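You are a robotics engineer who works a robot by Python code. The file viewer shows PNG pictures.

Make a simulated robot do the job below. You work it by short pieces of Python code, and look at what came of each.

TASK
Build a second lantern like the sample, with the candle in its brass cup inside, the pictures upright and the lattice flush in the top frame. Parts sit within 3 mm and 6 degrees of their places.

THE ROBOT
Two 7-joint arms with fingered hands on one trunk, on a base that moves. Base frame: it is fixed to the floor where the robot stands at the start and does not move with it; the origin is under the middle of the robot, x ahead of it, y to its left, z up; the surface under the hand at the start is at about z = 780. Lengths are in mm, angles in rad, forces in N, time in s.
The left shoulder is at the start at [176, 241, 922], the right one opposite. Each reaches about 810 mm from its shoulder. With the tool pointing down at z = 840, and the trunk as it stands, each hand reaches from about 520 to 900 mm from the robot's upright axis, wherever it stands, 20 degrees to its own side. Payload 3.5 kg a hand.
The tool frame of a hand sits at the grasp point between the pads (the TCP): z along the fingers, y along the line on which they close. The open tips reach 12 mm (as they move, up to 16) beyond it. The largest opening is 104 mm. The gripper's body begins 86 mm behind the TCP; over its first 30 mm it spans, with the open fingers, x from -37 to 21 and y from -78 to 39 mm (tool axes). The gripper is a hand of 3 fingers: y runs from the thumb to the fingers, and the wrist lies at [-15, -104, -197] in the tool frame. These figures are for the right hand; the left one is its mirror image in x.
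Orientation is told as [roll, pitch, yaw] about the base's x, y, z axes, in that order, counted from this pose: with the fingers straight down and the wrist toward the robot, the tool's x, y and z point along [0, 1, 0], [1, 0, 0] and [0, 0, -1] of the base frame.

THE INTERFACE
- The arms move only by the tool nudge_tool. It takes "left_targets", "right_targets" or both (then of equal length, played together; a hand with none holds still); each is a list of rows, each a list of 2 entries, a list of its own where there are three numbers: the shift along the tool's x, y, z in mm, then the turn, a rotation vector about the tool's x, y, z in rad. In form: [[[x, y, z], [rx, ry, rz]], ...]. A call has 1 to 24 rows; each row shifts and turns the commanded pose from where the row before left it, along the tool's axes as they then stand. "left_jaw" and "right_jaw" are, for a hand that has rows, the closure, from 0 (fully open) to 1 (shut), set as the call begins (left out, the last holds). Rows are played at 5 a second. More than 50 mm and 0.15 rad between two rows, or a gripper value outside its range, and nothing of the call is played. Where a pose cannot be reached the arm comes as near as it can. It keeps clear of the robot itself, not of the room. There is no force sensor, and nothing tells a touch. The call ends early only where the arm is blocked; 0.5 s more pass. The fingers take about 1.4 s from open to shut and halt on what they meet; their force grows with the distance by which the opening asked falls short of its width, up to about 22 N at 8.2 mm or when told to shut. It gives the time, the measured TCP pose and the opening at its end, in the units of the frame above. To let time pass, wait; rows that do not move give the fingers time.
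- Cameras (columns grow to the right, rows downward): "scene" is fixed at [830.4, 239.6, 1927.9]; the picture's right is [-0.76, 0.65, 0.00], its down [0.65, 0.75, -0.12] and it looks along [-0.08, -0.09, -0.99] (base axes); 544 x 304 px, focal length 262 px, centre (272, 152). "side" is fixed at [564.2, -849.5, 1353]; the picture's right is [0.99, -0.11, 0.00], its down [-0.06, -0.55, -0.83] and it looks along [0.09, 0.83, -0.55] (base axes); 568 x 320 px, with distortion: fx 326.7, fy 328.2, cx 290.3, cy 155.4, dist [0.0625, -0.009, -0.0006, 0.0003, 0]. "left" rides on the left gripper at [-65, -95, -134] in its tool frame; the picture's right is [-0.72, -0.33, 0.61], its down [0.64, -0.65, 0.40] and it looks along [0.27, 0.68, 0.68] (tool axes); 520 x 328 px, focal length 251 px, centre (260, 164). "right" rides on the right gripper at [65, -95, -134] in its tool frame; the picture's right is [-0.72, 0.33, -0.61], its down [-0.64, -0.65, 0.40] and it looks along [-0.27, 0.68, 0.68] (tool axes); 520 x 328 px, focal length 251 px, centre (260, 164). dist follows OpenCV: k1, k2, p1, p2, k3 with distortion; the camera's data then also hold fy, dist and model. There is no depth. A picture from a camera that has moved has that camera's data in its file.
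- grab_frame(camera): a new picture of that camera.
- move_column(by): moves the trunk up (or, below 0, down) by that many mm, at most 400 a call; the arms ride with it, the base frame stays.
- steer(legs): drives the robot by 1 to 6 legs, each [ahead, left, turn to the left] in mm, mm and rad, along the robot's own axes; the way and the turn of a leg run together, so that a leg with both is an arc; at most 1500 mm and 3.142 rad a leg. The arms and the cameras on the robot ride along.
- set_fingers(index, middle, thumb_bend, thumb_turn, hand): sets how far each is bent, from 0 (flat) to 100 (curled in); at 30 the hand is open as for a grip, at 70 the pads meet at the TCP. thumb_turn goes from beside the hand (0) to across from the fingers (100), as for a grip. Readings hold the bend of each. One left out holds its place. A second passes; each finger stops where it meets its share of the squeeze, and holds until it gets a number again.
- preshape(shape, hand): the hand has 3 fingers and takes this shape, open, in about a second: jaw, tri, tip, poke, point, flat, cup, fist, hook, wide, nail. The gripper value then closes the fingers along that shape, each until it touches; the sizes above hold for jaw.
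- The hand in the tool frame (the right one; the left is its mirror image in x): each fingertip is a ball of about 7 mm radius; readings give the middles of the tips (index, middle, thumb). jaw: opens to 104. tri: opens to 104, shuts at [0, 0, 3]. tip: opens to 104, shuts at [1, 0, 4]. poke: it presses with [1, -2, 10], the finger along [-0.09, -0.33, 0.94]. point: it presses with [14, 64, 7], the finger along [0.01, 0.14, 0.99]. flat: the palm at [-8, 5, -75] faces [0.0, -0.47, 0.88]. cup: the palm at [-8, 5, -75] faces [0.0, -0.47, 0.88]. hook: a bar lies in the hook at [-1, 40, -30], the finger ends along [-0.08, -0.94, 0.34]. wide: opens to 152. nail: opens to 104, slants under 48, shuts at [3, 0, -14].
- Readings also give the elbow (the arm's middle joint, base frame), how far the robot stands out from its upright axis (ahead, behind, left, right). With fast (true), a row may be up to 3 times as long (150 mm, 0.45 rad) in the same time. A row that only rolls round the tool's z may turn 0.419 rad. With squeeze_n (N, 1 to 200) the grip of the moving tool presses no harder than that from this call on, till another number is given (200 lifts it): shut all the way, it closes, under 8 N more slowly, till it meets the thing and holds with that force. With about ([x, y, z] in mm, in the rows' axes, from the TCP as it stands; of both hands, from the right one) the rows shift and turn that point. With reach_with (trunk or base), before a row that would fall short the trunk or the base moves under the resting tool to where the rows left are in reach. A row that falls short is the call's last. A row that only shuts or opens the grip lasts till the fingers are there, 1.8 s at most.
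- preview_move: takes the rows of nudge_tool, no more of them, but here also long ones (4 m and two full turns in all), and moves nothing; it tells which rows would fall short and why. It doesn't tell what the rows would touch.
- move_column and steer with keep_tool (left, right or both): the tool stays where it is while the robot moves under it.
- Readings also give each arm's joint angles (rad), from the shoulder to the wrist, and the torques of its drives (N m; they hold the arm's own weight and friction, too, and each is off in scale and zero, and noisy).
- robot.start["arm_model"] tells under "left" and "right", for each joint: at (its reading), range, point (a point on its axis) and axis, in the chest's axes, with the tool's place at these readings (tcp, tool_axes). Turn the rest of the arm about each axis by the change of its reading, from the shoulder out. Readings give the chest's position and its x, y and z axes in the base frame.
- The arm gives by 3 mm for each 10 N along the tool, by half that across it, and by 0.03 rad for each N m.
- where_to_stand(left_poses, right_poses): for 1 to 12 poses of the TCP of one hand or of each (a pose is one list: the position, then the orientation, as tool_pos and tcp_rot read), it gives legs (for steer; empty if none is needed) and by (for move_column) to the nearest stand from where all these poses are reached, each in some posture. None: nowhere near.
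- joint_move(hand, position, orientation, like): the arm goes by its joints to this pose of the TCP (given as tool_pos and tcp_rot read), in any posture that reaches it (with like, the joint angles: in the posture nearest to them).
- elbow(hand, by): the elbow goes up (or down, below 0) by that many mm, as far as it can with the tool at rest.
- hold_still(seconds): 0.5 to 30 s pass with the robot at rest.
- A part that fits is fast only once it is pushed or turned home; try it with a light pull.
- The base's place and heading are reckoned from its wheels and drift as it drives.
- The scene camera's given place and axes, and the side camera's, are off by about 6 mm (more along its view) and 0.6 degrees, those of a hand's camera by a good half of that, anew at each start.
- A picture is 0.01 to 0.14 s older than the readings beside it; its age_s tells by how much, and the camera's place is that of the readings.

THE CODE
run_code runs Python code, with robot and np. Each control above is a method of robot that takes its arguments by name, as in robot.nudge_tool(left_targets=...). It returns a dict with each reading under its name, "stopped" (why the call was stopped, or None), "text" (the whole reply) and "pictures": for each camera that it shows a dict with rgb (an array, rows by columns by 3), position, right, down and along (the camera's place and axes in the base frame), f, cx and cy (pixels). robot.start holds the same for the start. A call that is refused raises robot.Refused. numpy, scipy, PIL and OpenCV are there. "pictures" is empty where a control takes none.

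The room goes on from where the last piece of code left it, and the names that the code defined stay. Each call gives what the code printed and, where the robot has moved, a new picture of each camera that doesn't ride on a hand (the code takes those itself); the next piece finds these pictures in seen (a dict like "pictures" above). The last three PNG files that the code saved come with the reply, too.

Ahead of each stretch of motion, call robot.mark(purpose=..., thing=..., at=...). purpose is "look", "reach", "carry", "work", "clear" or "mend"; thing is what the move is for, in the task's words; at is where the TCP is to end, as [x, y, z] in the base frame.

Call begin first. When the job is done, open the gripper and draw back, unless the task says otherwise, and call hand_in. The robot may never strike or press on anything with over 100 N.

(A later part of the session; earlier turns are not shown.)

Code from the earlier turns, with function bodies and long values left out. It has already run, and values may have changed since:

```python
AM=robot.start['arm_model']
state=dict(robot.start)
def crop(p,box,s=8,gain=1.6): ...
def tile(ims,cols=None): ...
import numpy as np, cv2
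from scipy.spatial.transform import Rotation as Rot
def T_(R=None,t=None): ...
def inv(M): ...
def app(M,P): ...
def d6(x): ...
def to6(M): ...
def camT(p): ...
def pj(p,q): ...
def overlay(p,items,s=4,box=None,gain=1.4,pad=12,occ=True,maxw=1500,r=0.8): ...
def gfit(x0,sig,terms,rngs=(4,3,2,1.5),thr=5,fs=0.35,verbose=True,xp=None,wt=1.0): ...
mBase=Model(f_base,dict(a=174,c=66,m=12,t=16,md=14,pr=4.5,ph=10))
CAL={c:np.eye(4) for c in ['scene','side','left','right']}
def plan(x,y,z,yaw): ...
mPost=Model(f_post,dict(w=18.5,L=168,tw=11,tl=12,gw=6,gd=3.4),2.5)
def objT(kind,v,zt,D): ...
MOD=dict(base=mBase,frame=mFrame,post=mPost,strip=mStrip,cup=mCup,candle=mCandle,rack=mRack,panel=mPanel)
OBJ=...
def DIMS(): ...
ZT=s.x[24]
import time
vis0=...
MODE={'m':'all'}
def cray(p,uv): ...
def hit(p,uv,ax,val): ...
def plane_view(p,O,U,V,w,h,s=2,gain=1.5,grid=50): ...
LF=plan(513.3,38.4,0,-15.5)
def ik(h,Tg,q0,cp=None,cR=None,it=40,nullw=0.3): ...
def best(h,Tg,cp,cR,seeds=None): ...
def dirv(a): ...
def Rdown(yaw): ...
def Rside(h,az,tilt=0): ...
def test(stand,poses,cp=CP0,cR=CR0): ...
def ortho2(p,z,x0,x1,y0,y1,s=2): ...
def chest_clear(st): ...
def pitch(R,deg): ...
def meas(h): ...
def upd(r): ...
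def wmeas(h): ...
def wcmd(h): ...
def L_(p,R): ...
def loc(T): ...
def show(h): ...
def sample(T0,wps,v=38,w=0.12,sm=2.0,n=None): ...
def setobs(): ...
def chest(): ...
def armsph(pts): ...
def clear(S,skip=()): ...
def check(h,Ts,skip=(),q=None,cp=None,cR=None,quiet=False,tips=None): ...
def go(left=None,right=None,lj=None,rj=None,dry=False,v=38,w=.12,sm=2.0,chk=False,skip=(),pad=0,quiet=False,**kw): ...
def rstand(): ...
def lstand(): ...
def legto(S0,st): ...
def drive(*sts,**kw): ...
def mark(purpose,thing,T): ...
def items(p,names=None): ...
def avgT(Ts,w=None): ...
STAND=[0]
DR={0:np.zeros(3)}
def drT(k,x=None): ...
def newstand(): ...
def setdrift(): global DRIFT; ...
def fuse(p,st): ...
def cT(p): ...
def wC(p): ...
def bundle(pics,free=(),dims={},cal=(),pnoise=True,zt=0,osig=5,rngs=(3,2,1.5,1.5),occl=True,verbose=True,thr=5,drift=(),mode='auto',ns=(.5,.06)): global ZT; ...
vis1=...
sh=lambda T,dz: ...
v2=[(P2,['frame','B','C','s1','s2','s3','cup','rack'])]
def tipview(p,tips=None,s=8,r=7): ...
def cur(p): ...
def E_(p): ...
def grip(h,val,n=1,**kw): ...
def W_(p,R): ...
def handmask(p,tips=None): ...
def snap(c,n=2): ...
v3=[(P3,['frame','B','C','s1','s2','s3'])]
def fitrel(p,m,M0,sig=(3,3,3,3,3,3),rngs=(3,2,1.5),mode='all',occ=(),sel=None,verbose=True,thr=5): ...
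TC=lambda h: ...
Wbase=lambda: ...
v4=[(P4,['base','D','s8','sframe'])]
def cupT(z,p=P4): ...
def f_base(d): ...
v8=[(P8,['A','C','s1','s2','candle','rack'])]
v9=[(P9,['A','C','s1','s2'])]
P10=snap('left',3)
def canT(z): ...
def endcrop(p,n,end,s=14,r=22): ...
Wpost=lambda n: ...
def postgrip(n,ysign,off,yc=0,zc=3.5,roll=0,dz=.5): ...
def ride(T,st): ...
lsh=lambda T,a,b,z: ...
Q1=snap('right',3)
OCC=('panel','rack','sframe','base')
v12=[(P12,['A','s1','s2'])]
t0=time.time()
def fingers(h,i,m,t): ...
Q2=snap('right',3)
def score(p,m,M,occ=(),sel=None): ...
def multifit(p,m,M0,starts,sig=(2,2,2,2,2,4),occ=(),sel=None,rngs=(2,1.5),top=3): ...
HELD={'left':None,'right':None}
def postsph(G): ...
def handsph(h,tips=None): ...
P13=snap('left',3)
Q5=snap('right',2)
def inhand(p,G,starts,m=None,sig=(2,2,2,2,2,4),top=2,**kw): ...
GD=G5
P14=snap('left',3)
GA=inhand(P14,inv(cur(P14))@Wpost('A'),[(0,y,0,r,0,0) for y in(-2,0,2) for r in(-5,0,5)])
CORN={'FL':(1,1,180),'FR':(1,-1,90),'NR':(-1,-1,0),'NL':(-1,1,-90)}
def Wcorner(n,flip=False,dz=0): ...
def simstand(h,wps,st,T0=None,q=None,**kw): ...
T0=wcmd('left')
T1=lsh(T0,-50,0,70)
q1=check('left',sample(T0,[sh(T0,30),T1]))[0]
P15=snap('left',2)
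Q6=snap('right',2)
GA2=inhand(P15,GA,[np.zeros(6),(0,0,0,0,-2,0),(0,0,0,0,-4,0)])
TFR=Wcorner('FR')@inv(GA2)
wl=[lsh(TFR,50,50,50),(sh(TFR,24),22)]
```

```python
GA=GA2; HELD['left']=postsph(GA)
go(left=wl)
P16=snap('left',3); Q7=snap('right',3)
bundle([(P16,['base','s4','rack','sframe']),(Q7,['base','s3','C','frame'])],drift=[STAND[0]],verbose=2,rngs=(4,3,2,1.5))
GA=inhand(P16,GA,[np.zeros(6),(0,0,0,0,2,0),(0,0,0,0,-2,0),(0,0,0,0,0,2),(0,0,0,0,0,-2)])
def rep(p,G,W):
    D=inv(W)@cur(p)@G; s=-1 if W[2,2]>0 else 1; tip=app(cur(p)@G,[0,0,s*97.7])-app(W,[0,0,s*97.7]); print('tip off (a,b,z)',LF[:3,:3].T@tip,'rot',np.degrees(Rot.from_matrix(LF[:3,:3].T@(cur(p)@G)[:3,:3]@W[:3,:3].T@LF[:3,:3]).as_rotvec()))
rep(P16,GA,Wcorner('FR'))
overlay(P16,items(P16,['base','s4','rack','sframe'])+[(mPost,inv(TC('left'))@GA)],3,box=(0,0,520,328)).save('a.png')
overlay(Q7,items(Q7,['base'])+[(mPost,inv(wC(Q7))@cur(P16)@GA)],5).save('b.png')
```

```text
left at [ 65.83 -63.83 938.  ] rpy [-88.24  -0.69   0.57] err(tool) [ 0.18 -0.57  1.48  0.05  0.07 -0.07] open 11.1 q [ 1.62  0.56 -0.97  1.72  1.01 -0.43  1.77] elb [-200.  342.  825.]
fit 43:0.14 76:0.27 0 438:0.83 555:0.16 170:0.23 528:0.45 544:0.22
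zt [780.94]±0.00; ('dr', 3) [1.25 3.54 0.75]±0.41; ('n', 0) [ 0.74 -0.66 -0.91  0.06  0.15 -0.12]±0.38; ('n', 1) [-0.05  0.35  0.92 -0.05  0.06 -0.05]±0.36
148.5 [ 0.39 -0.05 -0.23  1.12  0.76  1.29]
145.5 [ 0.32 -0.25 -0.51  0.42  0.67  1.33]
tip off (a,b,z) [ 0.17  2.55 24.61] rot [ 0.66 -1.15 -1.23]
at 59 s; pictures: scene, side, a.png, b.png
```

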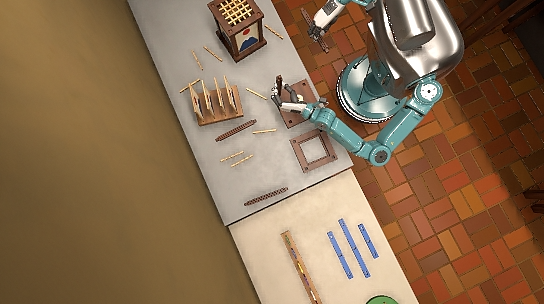

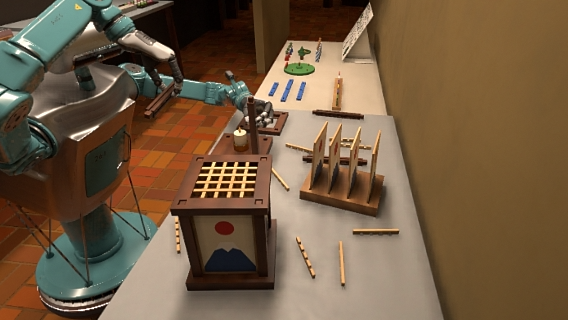

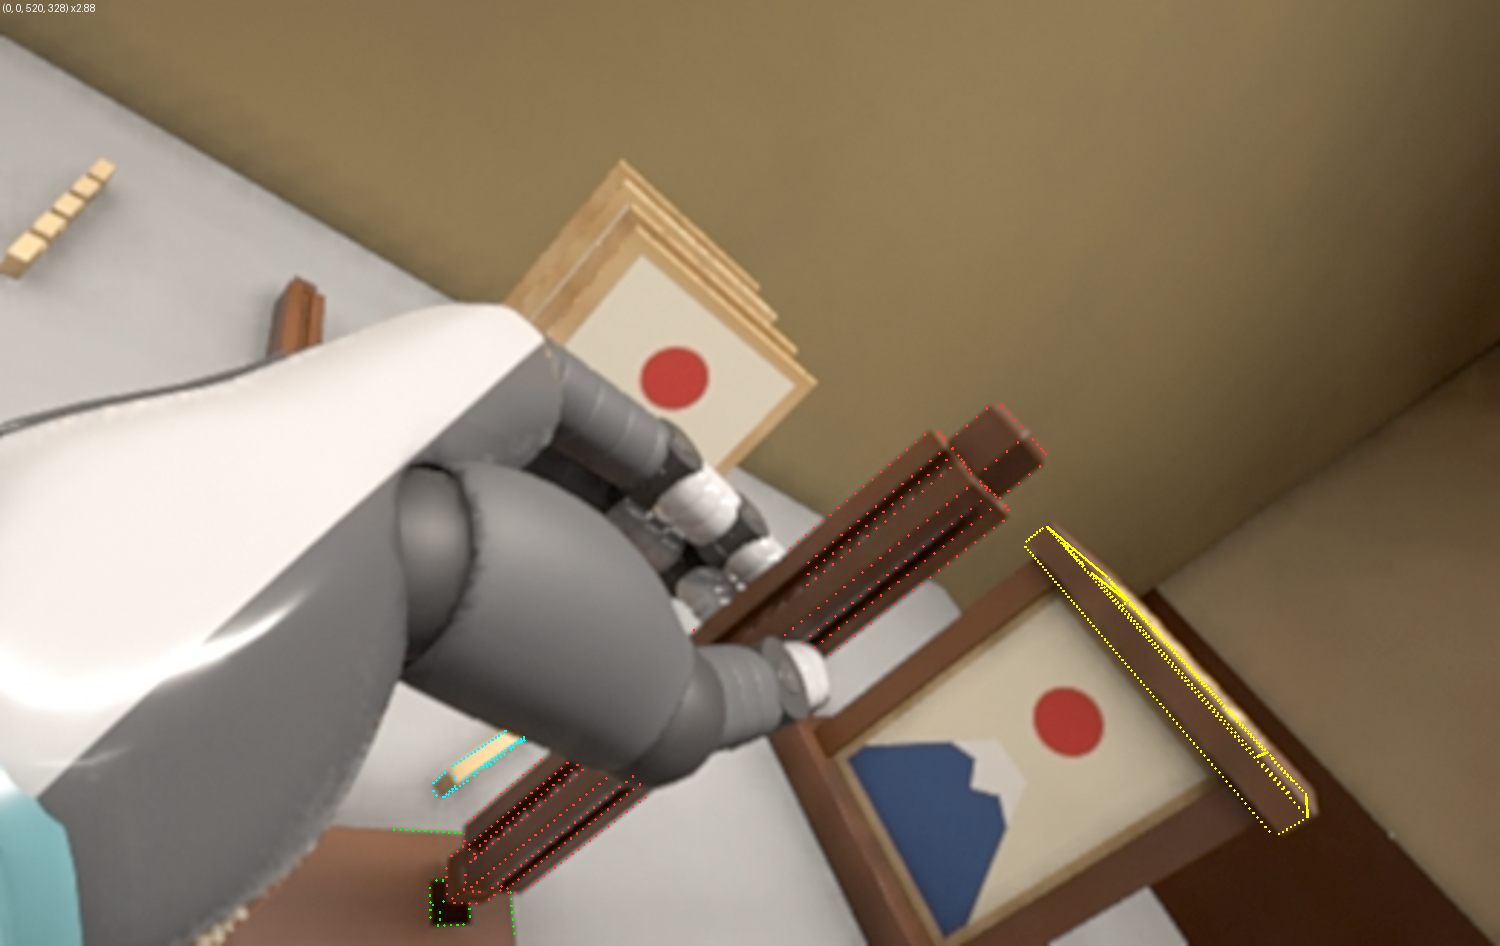

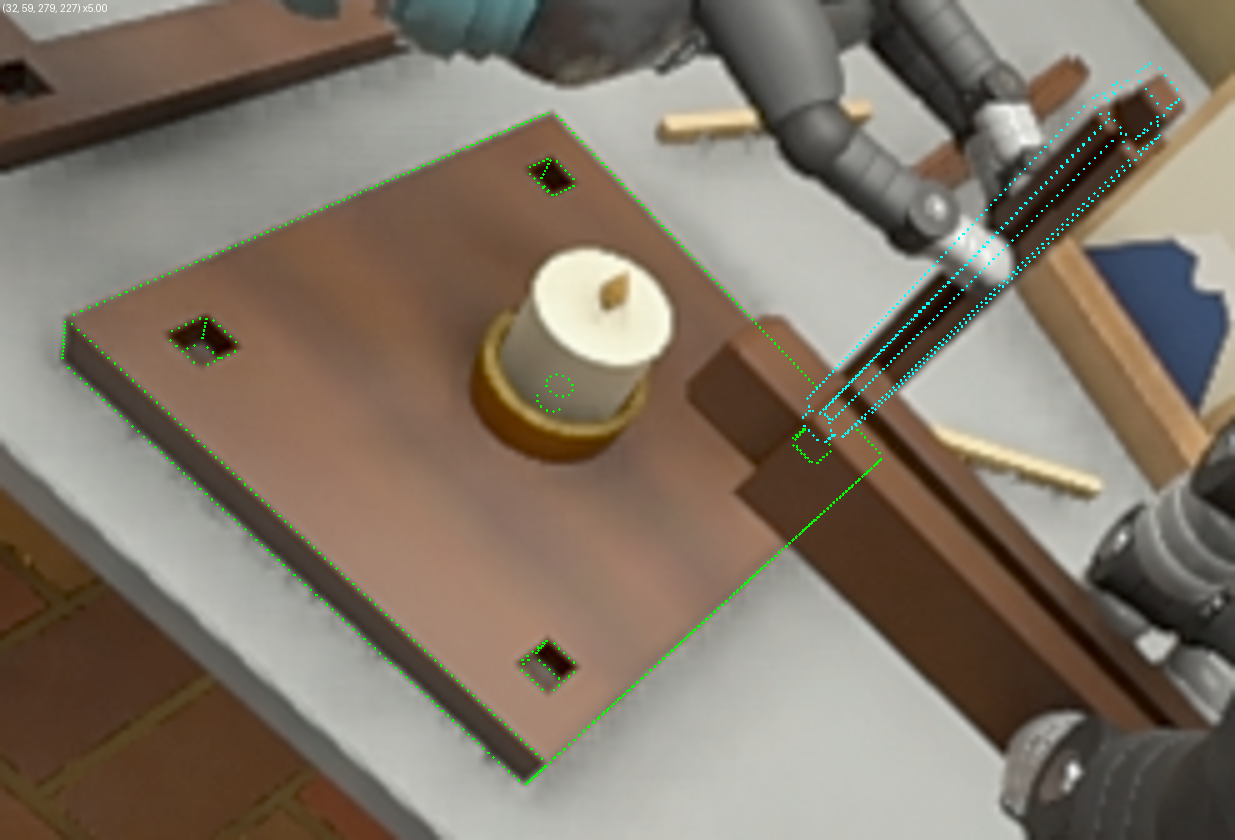

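```python
XB={}
_objT=objT
def objT(kind,v,zt,D):
    if kind.startswith('X:'): return XB[kind.split(':')[2]]@d6(np.asarray(v,float))
    return _objT(kind,v,zt,D)
def mk(kind): return kind.split(':')[1] if kind.startswith('X:') else {'stripU':'strip','stripD':'strip','sframe':'frame'}.get(kind,kind)
def addX(n,model,T): XB[n]=T.copy(); OBJ[n]=('X:%s:%s'%(model,n),[0.]*6)
def WO(n): return objT(OBJ[n][0],OBJ[n][1],ZT,DIMS())
def polymask(p,poly):
    m=np.zeros(p['rgb'].shape[:2],np.uint8); cv2.fillPoly(m,[np.round(poly).astype(np.int32)],1); return m>0
def modelmask(p,m,M,dil=3):
    o=np.zeros(p['rgb'].shape[:2],np.uint8)
    for b in m.solid:
        c8=np.array([[b[i],b[j],b[k]] for i in(0,3) for j in(1,4) for k in(2,5)]); q=app(M,c8)
        if q[:,2].min()>10: cv2.fillConvexPoly(o,cv2.convexHull((pj(p,q)-.5).round().astype(np.int32)),1)
    return cv2.dilate(o,np.ones((dil,dil),np.uint8))>0
P16['mask']=P16['mask']|P15['mask']|P14['mask']
for q in(Q5,Q6,Q7): q['mask']=q['mask']|modelmask(q,mPost,inv(TC('right'))@GD,5)
Q7['mask']|=polymask(Q7,np.array([[400,0],[1060,0],[1060,160],[1015,290],[960,290],[780,150],[400,70]])/5+[32,59])|polymask(Q7,[[100,0],[260,0],[250,60],[100,60]])
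addX('hA','post',cur(P16)@GA)
M=multifit(Q7,mPost,inv(wC(Q7))@WO('hA'),[(x,y,0,0,0,0) for x in(-4,-2,0) for y in(-2,0,2)],sig=(2,2,2,.7,.7,1))
print(to6(inv(WO('hA'))@wC(Q7)@M))
overlay(Q7,[(mPost,M)],9).save('a.png')
overlay(P16,items(P16,['base','sframe','p1','s2','C','s4']),3,box=(0,0,520,328),r=1).save('b.png')
```

```text
79.5 [-1.74 -1.34 -1.56 -0.33 -0.68  0.05]
78.4 [-1.78 -1.22 -1.5  -0.32 -0.65  0.01]
78.0 [-1.96  1.39 -0.13 -0.13 -0.65  0.17]
[-1.74 -1.34 -1.56 -0.33 -0.68  0.05]
at 59 s; pictures: a.png, b.png
```

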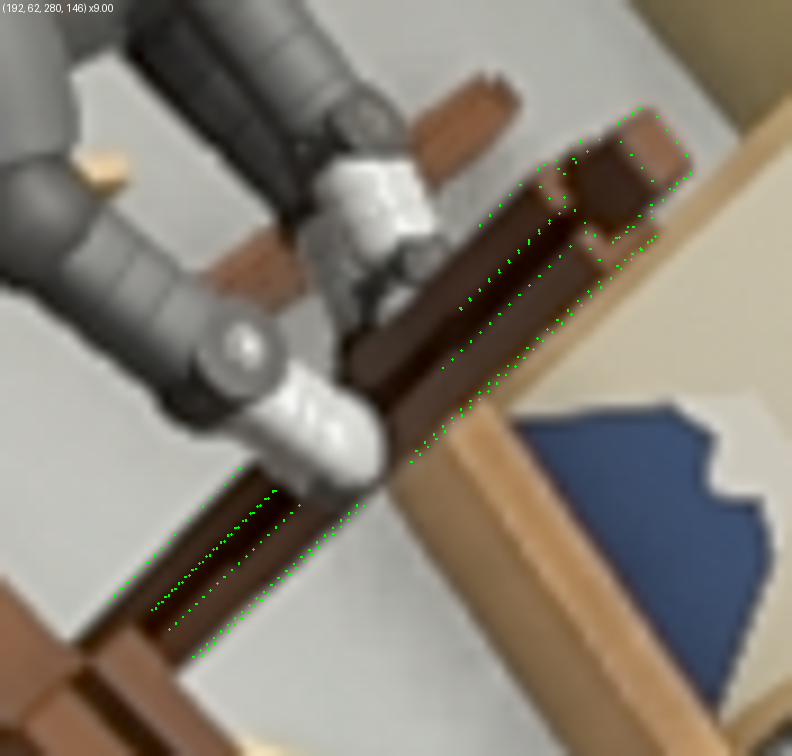

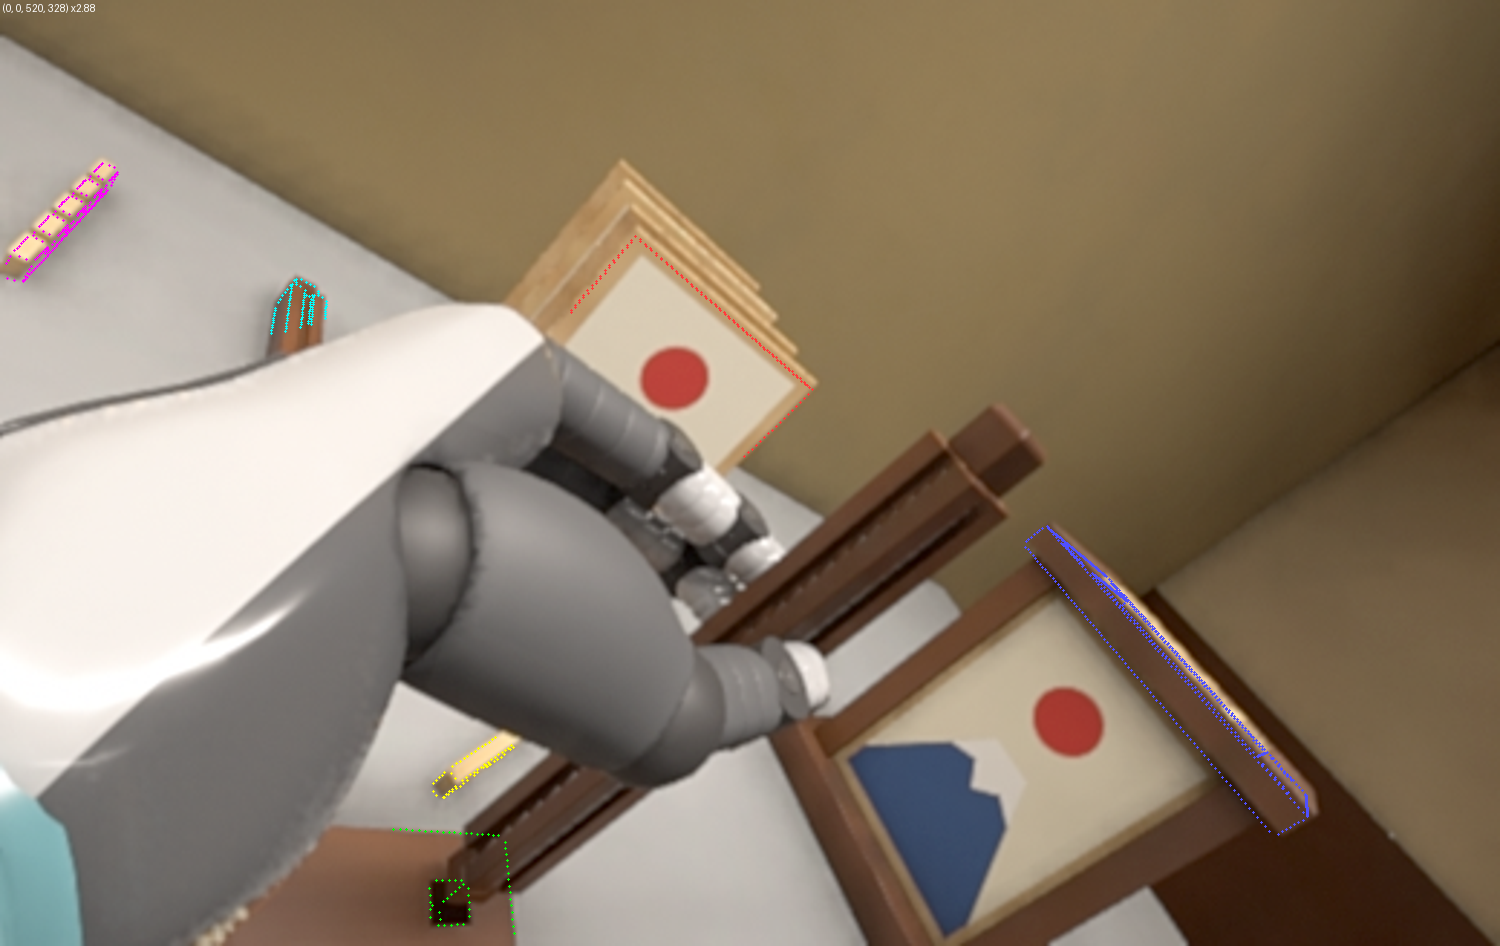

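```python
P16['mask']|=modelmask(P16,mPost,inv(TC('left'))@GA,1)&False
class Sel: pass
def cloned(p,extra):
    q=dict(p); q['mask']=p['mask']|extra; return q
P16b=cloned(P16,modelmask(P16,mPost,inv(TC('left'))@GA,4))
n16=['base','s4','s2','C','sframe','p1']
best_=None
for dz in(0,-2,-4,2):
    P16b['dn']=to6(inv(wC({k:v for k,v in P16b.items() if k!='dn'}))@sh(wC({k:v for k,v in P16b.items() if k!='dn'}),dz))
    bundle([(P16b,n16)],ns=(5,.6),rngs=(3,2,1.5),verbose=False,mode='silg'); bundle([(P16b,n16)],ns=(5,.6),rngs=(2,1.5),verbose=False)
    s=sum(score(P16b,m,M) for m,M in items(P16b,n16)); print(dz,round(s),P16b['dn'])
    if best_ is None or s>best_[0]: best_=(s,P16b['dn'].copy())
P16b['dn']=best_[1]
overlay(P16b,items(P16b,n16),3,box=(0,0,520,328),r=1).save('b.png')
```

```text
0 219 [ 1.48 -1.27  1.68 -0.33 -0.12  0.05]
-2 161 [ 0.7  -2.02  2.13 -0.51 -0.19 -0.2 ]
-4 173 [-3.74  3.18  0.7   0.18  0.42  0.06]
2 218 [ 1.46 -1.19  1.7  -0.31 -0.11  0.06]
at 59 s; pictures: b.png
```

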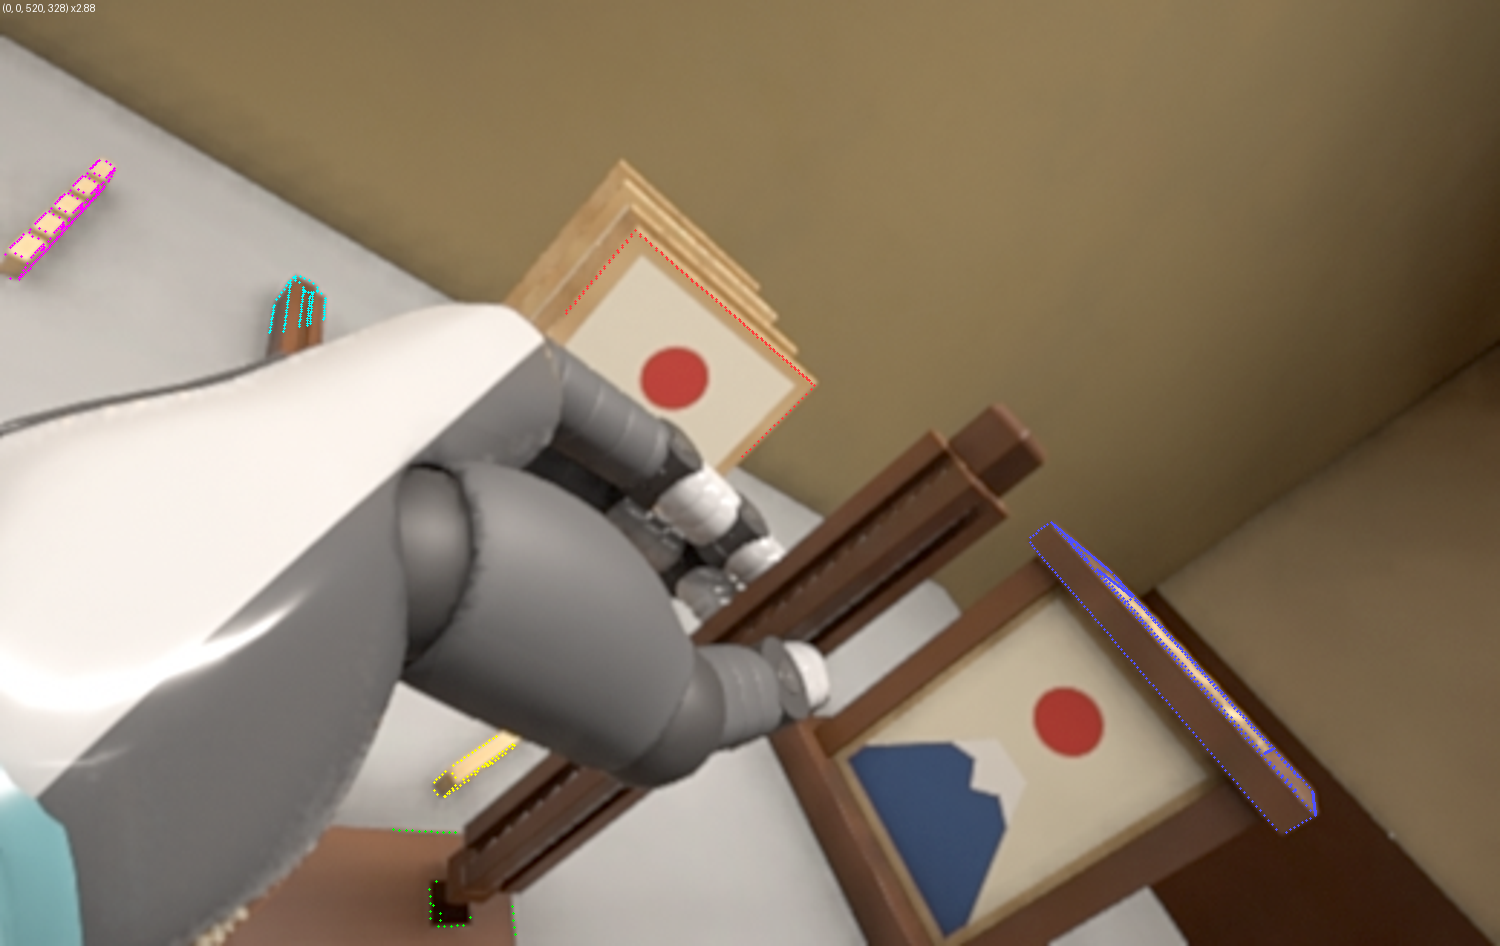

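```python
import inspect
src=r'''
def bundle(pics,free=(),dims={},cal=(),pnoise=True,zt=0,osig=5,rngs=(3,2,1.5,1.5),occl=True,verbose=True,thr=5,drift=(),mode='auto',ns=(.5,.07),xsig=(3,3,3,2,2,3)):
    global ZT
    MODE['m']=mode; P=Par(); P.add('zt',ZT,zt)
    for n in free:
        k,v=OBJ[n]; P.add(n,v,(xsig[n] if isinstance(xsig,dict) else xsig) if k.startswith('X:') else [osig,osig,0 if k in('cup','candle') else 3]+[3]*(len(v)-3),prior=0 if k.startswith('X:') else None)
    for k,ds in dims.items():
        for d in ds: P.add((k,d),MOD[k].dims[d],1.0)
    for c in cal: P.add(c,to6(CAL[c]),[4,4,6,.4,.4,.4] if c in('scene','side') else [2,2,3,.25,.25,.25],prior=0)
    for k in drift: P.add(('dr',k),DR[k],[8,8,1])
    for i,(p,_) in enumerate(pics):
        if pnoise and p['cam'] in AM: P.add(('n',i),p.get('dn',np.zeros(6)),[ns[0]]*3+[ns[1]]*3,prior=0)
        if 'cT0' not in p: p['cT0']=camT(p)
    oc=[o for o in OBJ if OBJ[o][0] in OCC] if occl else []
    ocs=[list(dict.fromkeys(oc+[n for n in names if OBJ[n][0].startswith('X:')]+list(p.get('occ',[])))) for p,names in pics]
    need={n for o in ocs for n in o}|{n for _,ns_ in pics for n in ns_}
    def terms(x):
        D=DIMS(); dd={}
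        for k,ds in dims.items(): dd[k]={d:P.get(x,(k,d))[0] for d in ds}; D[k].update(dd[k])
        z=P.get(x,'zt')[0]; W={n:objT(OBJ[n][0],P.get(x,n) if n in P.k else OBJ[n][1],z,D) for n in need}; out=[]
        for i,(p,names) in enumerate(pics):
            C=p['cT0']@(d6(P.get(x,p['cam'])) if p['cam'] in P.k else CAL[p['cam']])
            if ('n',i) in P.k: C=C@d6(P.get(x,('n',i)))
            elif 'dn' in p: C=C@d6(p['dn'])
            if 'stand' in p: C=drT(p['stand'],P.get(x,('dr',p['stand'])) if ('dr',p['stand']) in P.k else None)@C
            Ci=inv(C); its={n:(MOD[mk(OBJ[n][0])],Ci@W[n]) for n in set(names)|set(ocs[i])}
            for n in names: out.append((p,its[n][0],its[n][1],dd.get(mk(OBJ[n][0])),[its[o] for o in ocs[i] if o!=n]))
        return out
    x,sd=gfit(P.x,P.sig,terms,rngs=rngs,xp=P.xp,verbose=verbose and len(pics)<6,thr=thr)
    ZT=P.get(x,'zt')[0]
    for n in free: OBJ[n]=(OBJ[n][0],list(P.get(x,n)))
    for c in cal: CAL[c]=d6(P.get(x,c))
    for k in drift: DR[k]=P.get(x,('dr',k))
    for i,(p,_) in enumerate(pics):
        if ('n',i) in P.k: p['dn']=P.get(x,('n',i))
    setdrift()
    if verbose:
        print('; '.join('%s %s%s'%(k,P.get(x,k),'±%s'%P.get(sd,k)[:3] if isinstance(k,str) and k in XB else '') for k in P.k if not(isinstance(k,tuple) and k[0]=='n' and verbose<2) and not(len(free)>8 and k in OBJ and k not in XB and k!='base') and not(k=='zt' and zt==0)))
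'''
exec(src)
P16['dn']=P16b['dn'].copy(); addX('hA','post',cur(P16)@GA)
v16=[(P16,['base','s4','s2','C','sframe','hA']),(Q7,['base','hA','frame'])]
VIS2=vis0[:2]+vis1+v2+v3+v4+v8+v9+[(P10,['base','D','s8'])]+q1+[(Q2,['D','s7','s4'])]+v12+[(P13,['A','s2','C']),(Q5,['C','s4','rack','s5','base']),(P15,['s1','s2','B','frame']),(Q6,['base','s4','s3','C','rack','frame','s1','s2','s8'])]+v16
for q in(P15,): q['mask']|=modelmask(q,mPost,inv(TC('left'))@GA2,5)
t0=time.time(); bundle(VIS2,[n for n in OBJ if n not in('sbase','s6','p1','p2','p3','p4')],dims=dict(base=['a','c','m','t'],frame=['a','c','t','o'],post=['w','L','tw','tl'],strip=['L','h'],rack=['a','b','h']),cal=['left','right'],zt=3,drift=[1,2,3],rngs=(2,1.5,1.5),verbose=2); print(time.time()-t0)
GA=inv(cur(P16))@WO('hA'); rep(P16,GA,Wcorner('FR')); print(GA)
tile([overlay(Q7,items(Q7,['hA']),7),overlay(P16,items(P16,['hA','base']),10,box=(130,260,210,328))]).save('a.png')
```

```text
Traceback (most recent call last):
  File "code53", line 44, in <module>
    VIS2=vis0[:2]+vis1+v2+v3+v4+v8+v9+[(P10,['base','D','s8'])]+q1+[(Q2,['D','s7','s4'])]+v12+[(P13,['A','s2','C']),(Q5,['C','s4','rack','s5','base']),(P15,['s1','s2','B','frame']),(Q6,['base','s4','s3','C','rack','frame','s1','s2','s8'])]+v16
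         ~~~~~~~~~~~~~~~~~~~~~~~~~~~~~~~~~~~~~~~~~~~~~~~~~~~~~~^~~
ValueError: setting an array element with a sequence. The requested array has an inhomogeneous shape after 2 dimensions. The detected shape was (10, 2) + inhomogeneous part.
at 59 s; pictures: none, as the robot has not moved
```

```python
VIS2=vis0[:2]+vis1+v2+v3+v4+v8+v9+[(P10,['base','D','s8']),(Q1,['D','s4','s7','rack']),(Q2,['D','s7','s4'])]+v12+[(P13,['A','s2','C']),(Q5,['C','s4','rack','s5','base']),(P15,['s1','s2','B','frame']),(Q6,['base','s4','s3','C','rack','frame','s1','s2','s8'])]+v16
for q in(P15,): q['mask']|=modelmask(q,mPost,inv(TC('left'))@GA2,5)
GD_=dict(base=['a','c','m','t'],frame=['a','c','t','o'],post=['w','L','tw','tl'],strip=['L','h'],rack=['a','b','h'])
t0=time.time(); bundle(VIS2,[n for n in OBJ if n not in('sbase','s6','p1','p2','p3','p4')],dims=GD_,cal=['left','right'],zt=3,drift=[1,2,3],rngs=(2,1.5,1.5),verbose=2); print(time.time()-t0)
GA=inv(cur(P16))@WO('hA'); rep(P16,GA,Wcorner('FR')); print(GA)
tile([overlay(Q7,items(Q7,['hA']),7),overlay(P16,items(P16,['hA','base']),10,box=(130,260,210,328))]).save('a.png')
```

```text
zt [780.87]; base [513.78  37.69 -15.43]; hA [-0.5  -0.13 -0.89 -0.01 -0.2  -0.22]±[0.25 0.3  0.44]; ('base', 'a') [169.63]; ('base', 'c') [64.]; ('base', 'm') [12.3]; ('base', 't') [22.98]; ('frame', 'a') [159.68]; ('frame', 'c') [63.86]; ('frame', 't') [14.95]; ('frame', 'o') [107.52]; ('post', 'w') [17.52]; ('post', 'L') [169.33]; ('post', 'tw') [11.53]; ('post', 'tl') [13.13]; ('strip', 'L') [106.01]; ('strip', 'h') [11.26]; ('rack', 'a') [199.23]; ('rack', 'b') [139.7]; ('rack', 'h') [28.9]; left [ 1.27 -2.55  2.24 -0.34 -0.17  0.31]; right [ 1.54  1.46  2.91  0.35  0.13 -0.06]; ('dr', 1) [-0.82  3.05  0.64]; ('dr', 2) [-0.66  3.41  0.82]; ('dr', 3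) [1.46 2.14 0.67]; ('n', 0) [-0.12 -0.09 -0.16 -0.03 -0.02  0.08]; ('n', 1) [-0.37  0.38 -0.03  0.07 -0.03  0.05]; ('n', 2) [-0.29 -0.17 -0.03  0.03  0.05  0.02]; ('n', 3) [ 0.37 -0.15 -0.4  -0.04 -0.01  0.04]; ('n', 4) [ 0.19 -0.61 -0.75  0.04  0.01  0.  ]; ('n', 5) [-0.48  0.26  0.08  0.   -0.04 -0.06]; ('n', 6) [ 0.06 -0.    0.23 -0.01 -0.05 -0.05]; ('n', 7) [-0.03 -0.11 -0.08  0.04  0.04 -0.01]; ('n', 8) [ 0.05  0.01  0.24 -0.01  0.02  0.01]; ('n', 9) [ 0.15  0.2  -0.24 -0.   -0.04 -0.07]; ('n', 10) [ 0.34 -0.34 -0.35  0.02  0.05 -0.05]; ('n', 11) [ 0.34  0.16  0.19 -0.04  0.    0.02]; ('n', 12) [-0.17 -0.08  0.37 -0.04  0.03 -0.03]; ('n', 13) [ 0.08  0.25  0.05 -0.02 -0.    0.04]; ('n', 14) [ 0.04  0.    0.24 -0.01  0.01  0.01]; ('n', 15) [ 0.62  0.23  0.25  0.01  0.02 -0.01]; ('n', 16) [-0.23 -0.03  0.43  0.05  0.03 -0.01]; ('n', 17) [ 0.01 -0.05  0.1  -0.03 -0.03  0.1 ]; ('n', 18) [-0.39  0.07  0.   -0.02 -0.04 -0.05]
44.58594822883606
tip off (a,b,z) [ 0.82  1.71 23.08] rot [ 1.27 -0.92 -1.6 ]
[[ 0.01  0.01 -1.   25.76]
 [ 0.03 -1.   -0.   -1.56]
 [-1.   -0.03 -0.01  2.81]
 [ 0.    0.    0.    1.  ]]
at 59 s; pictures: a.png
```

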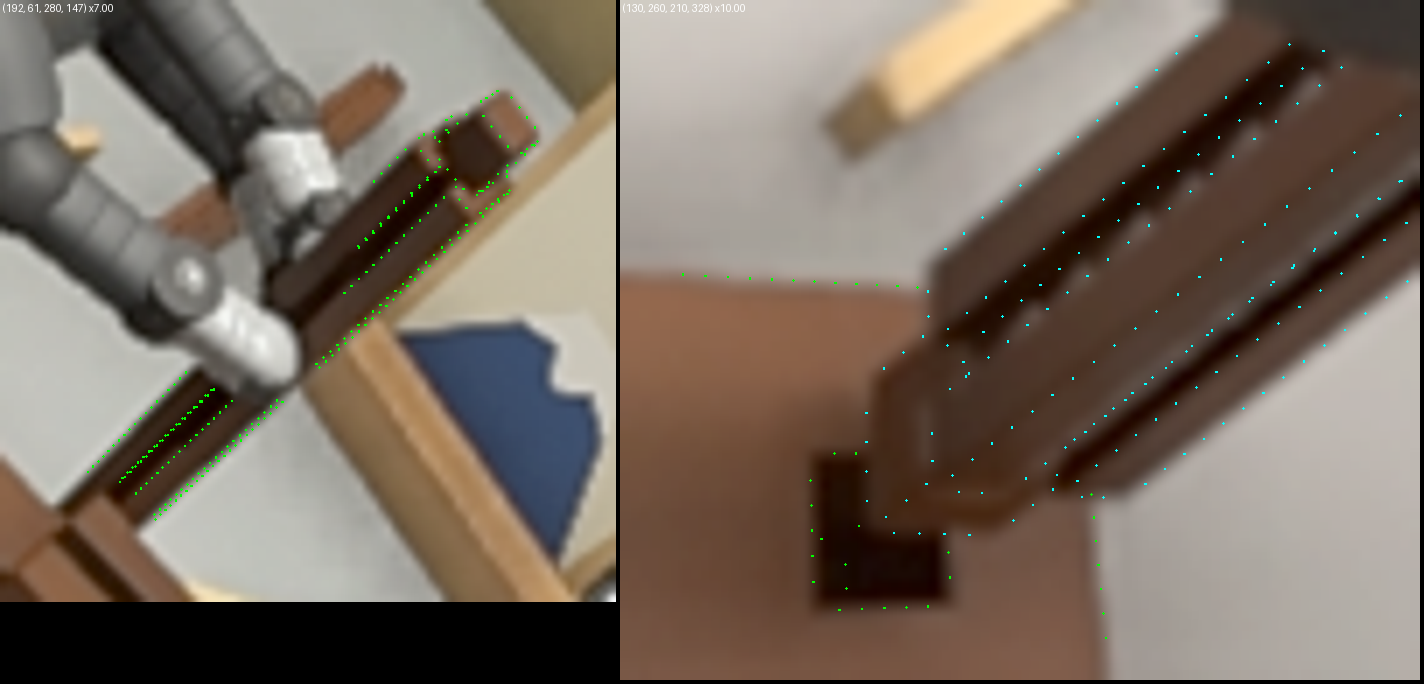

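```python
E=E_(P16); TFR=Wcorner('FR')@inv(GA)
go(left=[(E@sh(TFR,16),4),(E@sh(TFR,7),3)],sm=1); print(state['left_joint torques'])
P17=snap('left',3); P17['mask']|=P16['mask']; Q8=snap('right',2); Q8['mask']=Q7['mask']
addX('hA',"post",cur(P17)@GA)
n17=['base','s4','s2','C','sframe','hA']
bundle([(P17,n17),(Q8,['base','hA','frame'])],free=['hA'],xsig=(1,1,1,.7,.7,1),verbose=2)
G=inv(cur(P17))@WO('hA'); rep(P17,G,Wcorner('FR')); print(to6(G@inv(GA)))
overlay(P17,items(P17,['hA','base']),10,box=(130,260,210,328)).save('a.png')
```

```text
left at [ 66.26 -61.24 928.9 ] rpy [-90.13  -0.34   2.19] err(tool) [-6.79 -0.78 -0.05 -0.02 -0.56  0.54] open 11.0 q [ 1.54  0.54 -0.92  1.73  0.9  -0.43  1.83] elb [-208.  334.  809.]
[7.76, 0.52, 0.82, 0.22, -0.02, -1.02, -0.46]
fit 28:0.25 55:0.36 186:0.18 124:0.18 676:0.30 371:0.25 518:0.11 231:0.23 547:0.28
hA [ 0.3  -0.31  0.23 -0.03 -0.54 -0.41]±[0.16 0.17 0.17]; ('n', 0) [-0.68 -0.16 -0.42  0.06  0.16 -0.07]; ('n', 1) [-0.02 -0.06 -0.35  0.02  0.01  0.  ]
tip off (a,b,z) [ 1.71 -0.08 14.44] rot [-0.2  -0.7  -0.28]
[-0.02  0.3   0.46  0.37  0.72 -0.01]
at 60 s; pictures: scene, side, a.png
```

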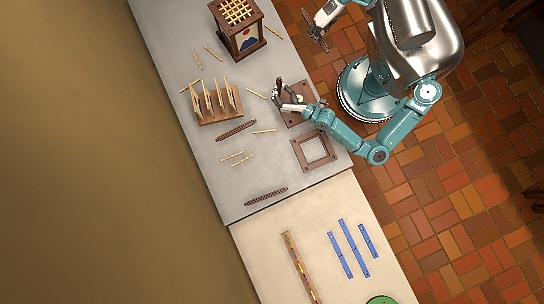

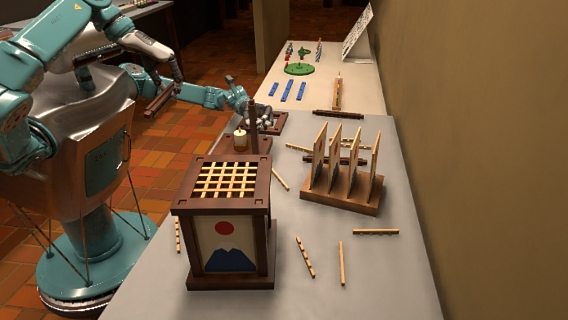

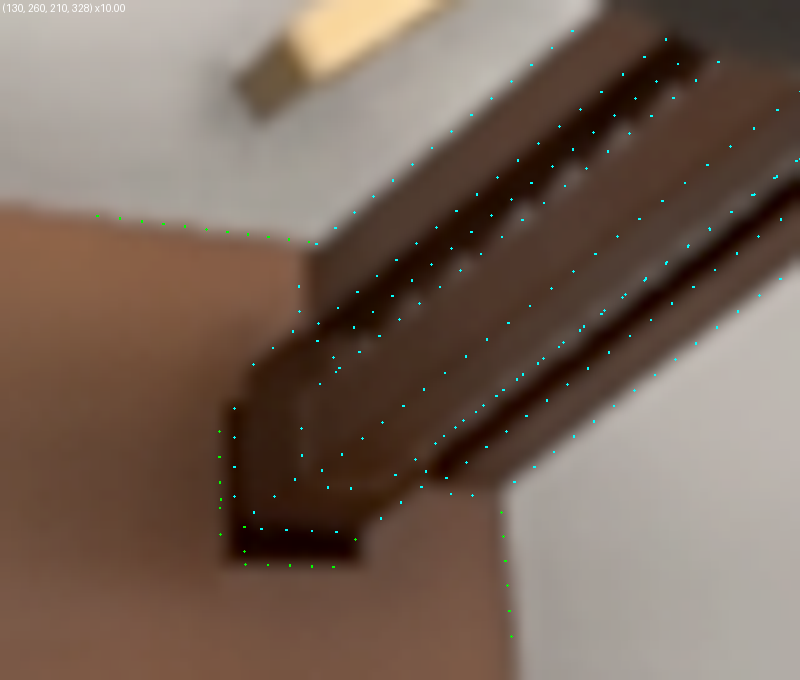

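```python
def tipoff(W,Wt):
    s=-1 if Wt[2,2]>0 else 1; return LF[:3,:3].T@(app(W,[0,0,s*97.7])-app(Wt,[0,0,s*97.7]))
mark('mend','post',TFR)
T=wcmd('left'); go(left=[(sh(T,7),4),(lsh(T,-2.0,0.7,8.5),3)],sm=1); print(state['left_joint torques'])
def lookpost(h,G,Wt,names,other=None,mask=None,omask=None,onames=None,box=None,s=10):
    p=snap(h,3)
    if mask is not None: p['mask']|=mask
    addX('h',"post",cur(p)@G); pics=[(p,names+['h'])]
    bundle([(cloned(p,modelmask(p,mPost,inv(TC(h))@G,4)),names)],verbose=False) if 0 else None
    if other:
        q=snap(other,2)
        if omask is not None: q['mask']=omask
        pics.append((q,onames+['h']))
    bundle(pics,free=['h'],xsig=(1,1,1,.7,.7,1),verbose=2)
    G2=inv(cur(p))@WO('h'); rep(p,G2,Wt); print('slip',to6(G2@inv(G)))
    if box is None:
        u,v=pj(p,app(inv(wC(p))@Wt,[0,0,-85 if Wt[2,2]>0 else 85])).astype(int); v=min(v,328-34); box=(u-40,v-34,u+40,v+34)
    tile([overlay(p,items(p,['h','base']),s,box=box),crop(p,box,s,1.8)]).save('a.png')
    return p,G2
P18,G=lookpost('left',GA,Wcorner('FR'),['base','s4','s2','C','sframe'],'right',P16['mask'],Q7['mask'],['base','frame'],s=9)
```

```text
left at [ 64.46 -61.14 930.2 ] rpy [-89.61  -0.06   2.19] err(tool) [ 0.4  -0.57  0.61 -0.02 -0.05  0.25] open 11.0 q [ 1.55  0.54 -0.91  1.75  0.9  -0.45  1.84] elb [-205.  335.  807.]
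[12.45, -0.51, 5.82, 2.2, -0.12, 0.87, -0.05]
fit 31:0.30 53:0.44 187:0.17 120:0.21 674:0.61 364:0.37 524:0.11 534:0.27 228:0.22
h [-0.57 -0.44 -0.35  0.48 -0.04 -0.05]±[0.16 0.17 0.18]; ('n', 0) [-0.33 -0.31 -0.01  0.06  0.17 -0.11]; ('n', 1) [-0.35 -0.39  0.44  0.03  0.01 -0.03]
tip off (a,b,z) [-1.45 -0.28 15.51] rot [-0.16  0.22  0.09]
slip [ 0.86  0.38  0.65  0.02  0.26 -0.51]
at 61 s; pictures: scene, side, a.png
```

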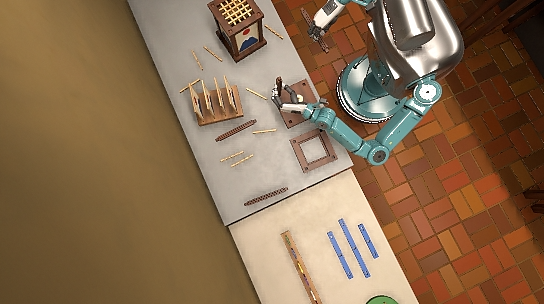

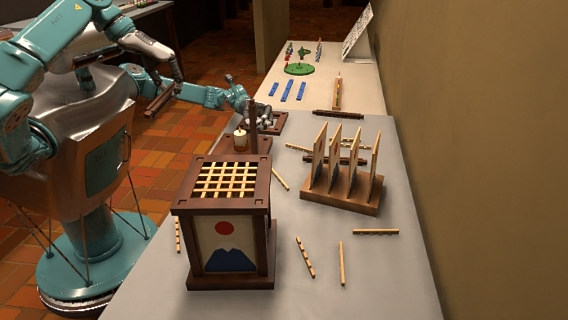

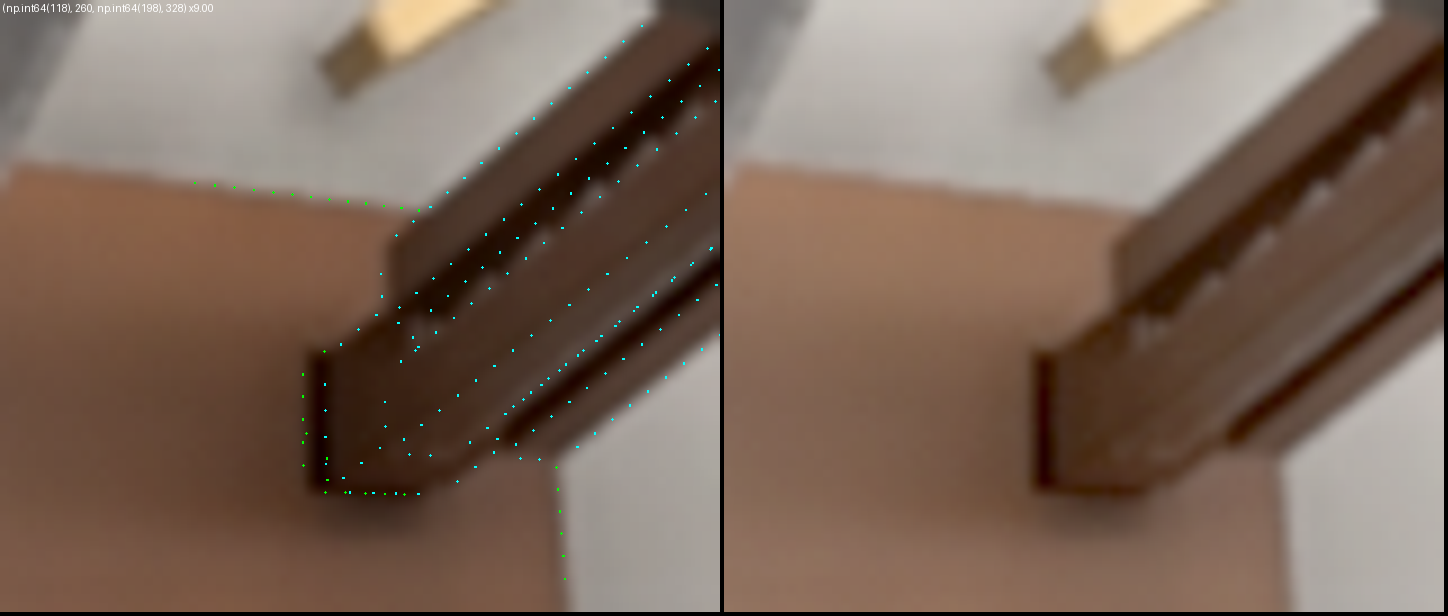

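```python
def localfit(p,G,Wt,mask_post=True,rad=45,show_=True,s=9):
    h=p['cam']; Mp=inv(TC(h))@G; Mb=inv(wC(p))@Wbase(); e=-1 if Wt[2,2]>0 else 1
    cb=app(inv(Wbase())@Wt,[0,0,e*84.7])
    Mb=fitrel(p,mBase,Mb@T_(None,cb)@T_(None,-cb),(1.5,1.5,.4,.05,.05,.15),rngs=(2,1.5,1.5),occ=[(mPost,Mp)],sel=np.linalg.norm(mBase.P-cb,axis=1)<rad*2,verbose=False)
    Mp2=fitrel(p,mPost,Mp,(.5,.5,.5,.3,.3,.5),rngs=(2,1.5,1.5),occ=[(mBase,Mb)],sel=(mPost.P[:,2]*e>40),verbose=False)
    W=Wbase()@inv(Mb)@Mp2; o=tipoff(W,Wt); print('local tip off',o,' global',tipoff(wC(p)@Mp,Wt),'post shift',to6(inv(Mp)@Mp2))
    u,v=pj(p,app(Mb,cb)).astype(int); v=min(max(v,34),328-34); box=(u-40,v-34,u+40,v+34)
    if show_: tile([overlay(p,[(mBase,Mb),(mPost,Mp2)],s,box=box),crop(p,box,s,1.8)]).save('a.png')
    return o
localfit(P17,GA,Wcorner('FR'),show_=False); localfit(P16,GA,Wcorner('FR'),show_=False); localfit(P18,GA,Wcorner('FR'))
overlay(P18,[(mPost,inv(TC('left'))@GA)],7).save('b.png')
```

```text
local tip off [ 1.95 -0.2  14.46]  global [ 1.5  -1.18 14.46] post shift [ 0.24 -0.26  0.05 -0.17 -0.13  0.03]
local tip off [ 0.84  1.69 23.1 ]  global [ 0.82  1.71 23.08] post shift [-0.03 -0.05 -0.01 -0.01  0.03  0.02]
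local tip off [-1.31  0.01 16.26]  global [-0.73 -0.17 16.37] post shift [-0.09  0.28 -0.05  0.16  0.05  0.14]
at 61 s; pictures: a.png, b.png
```

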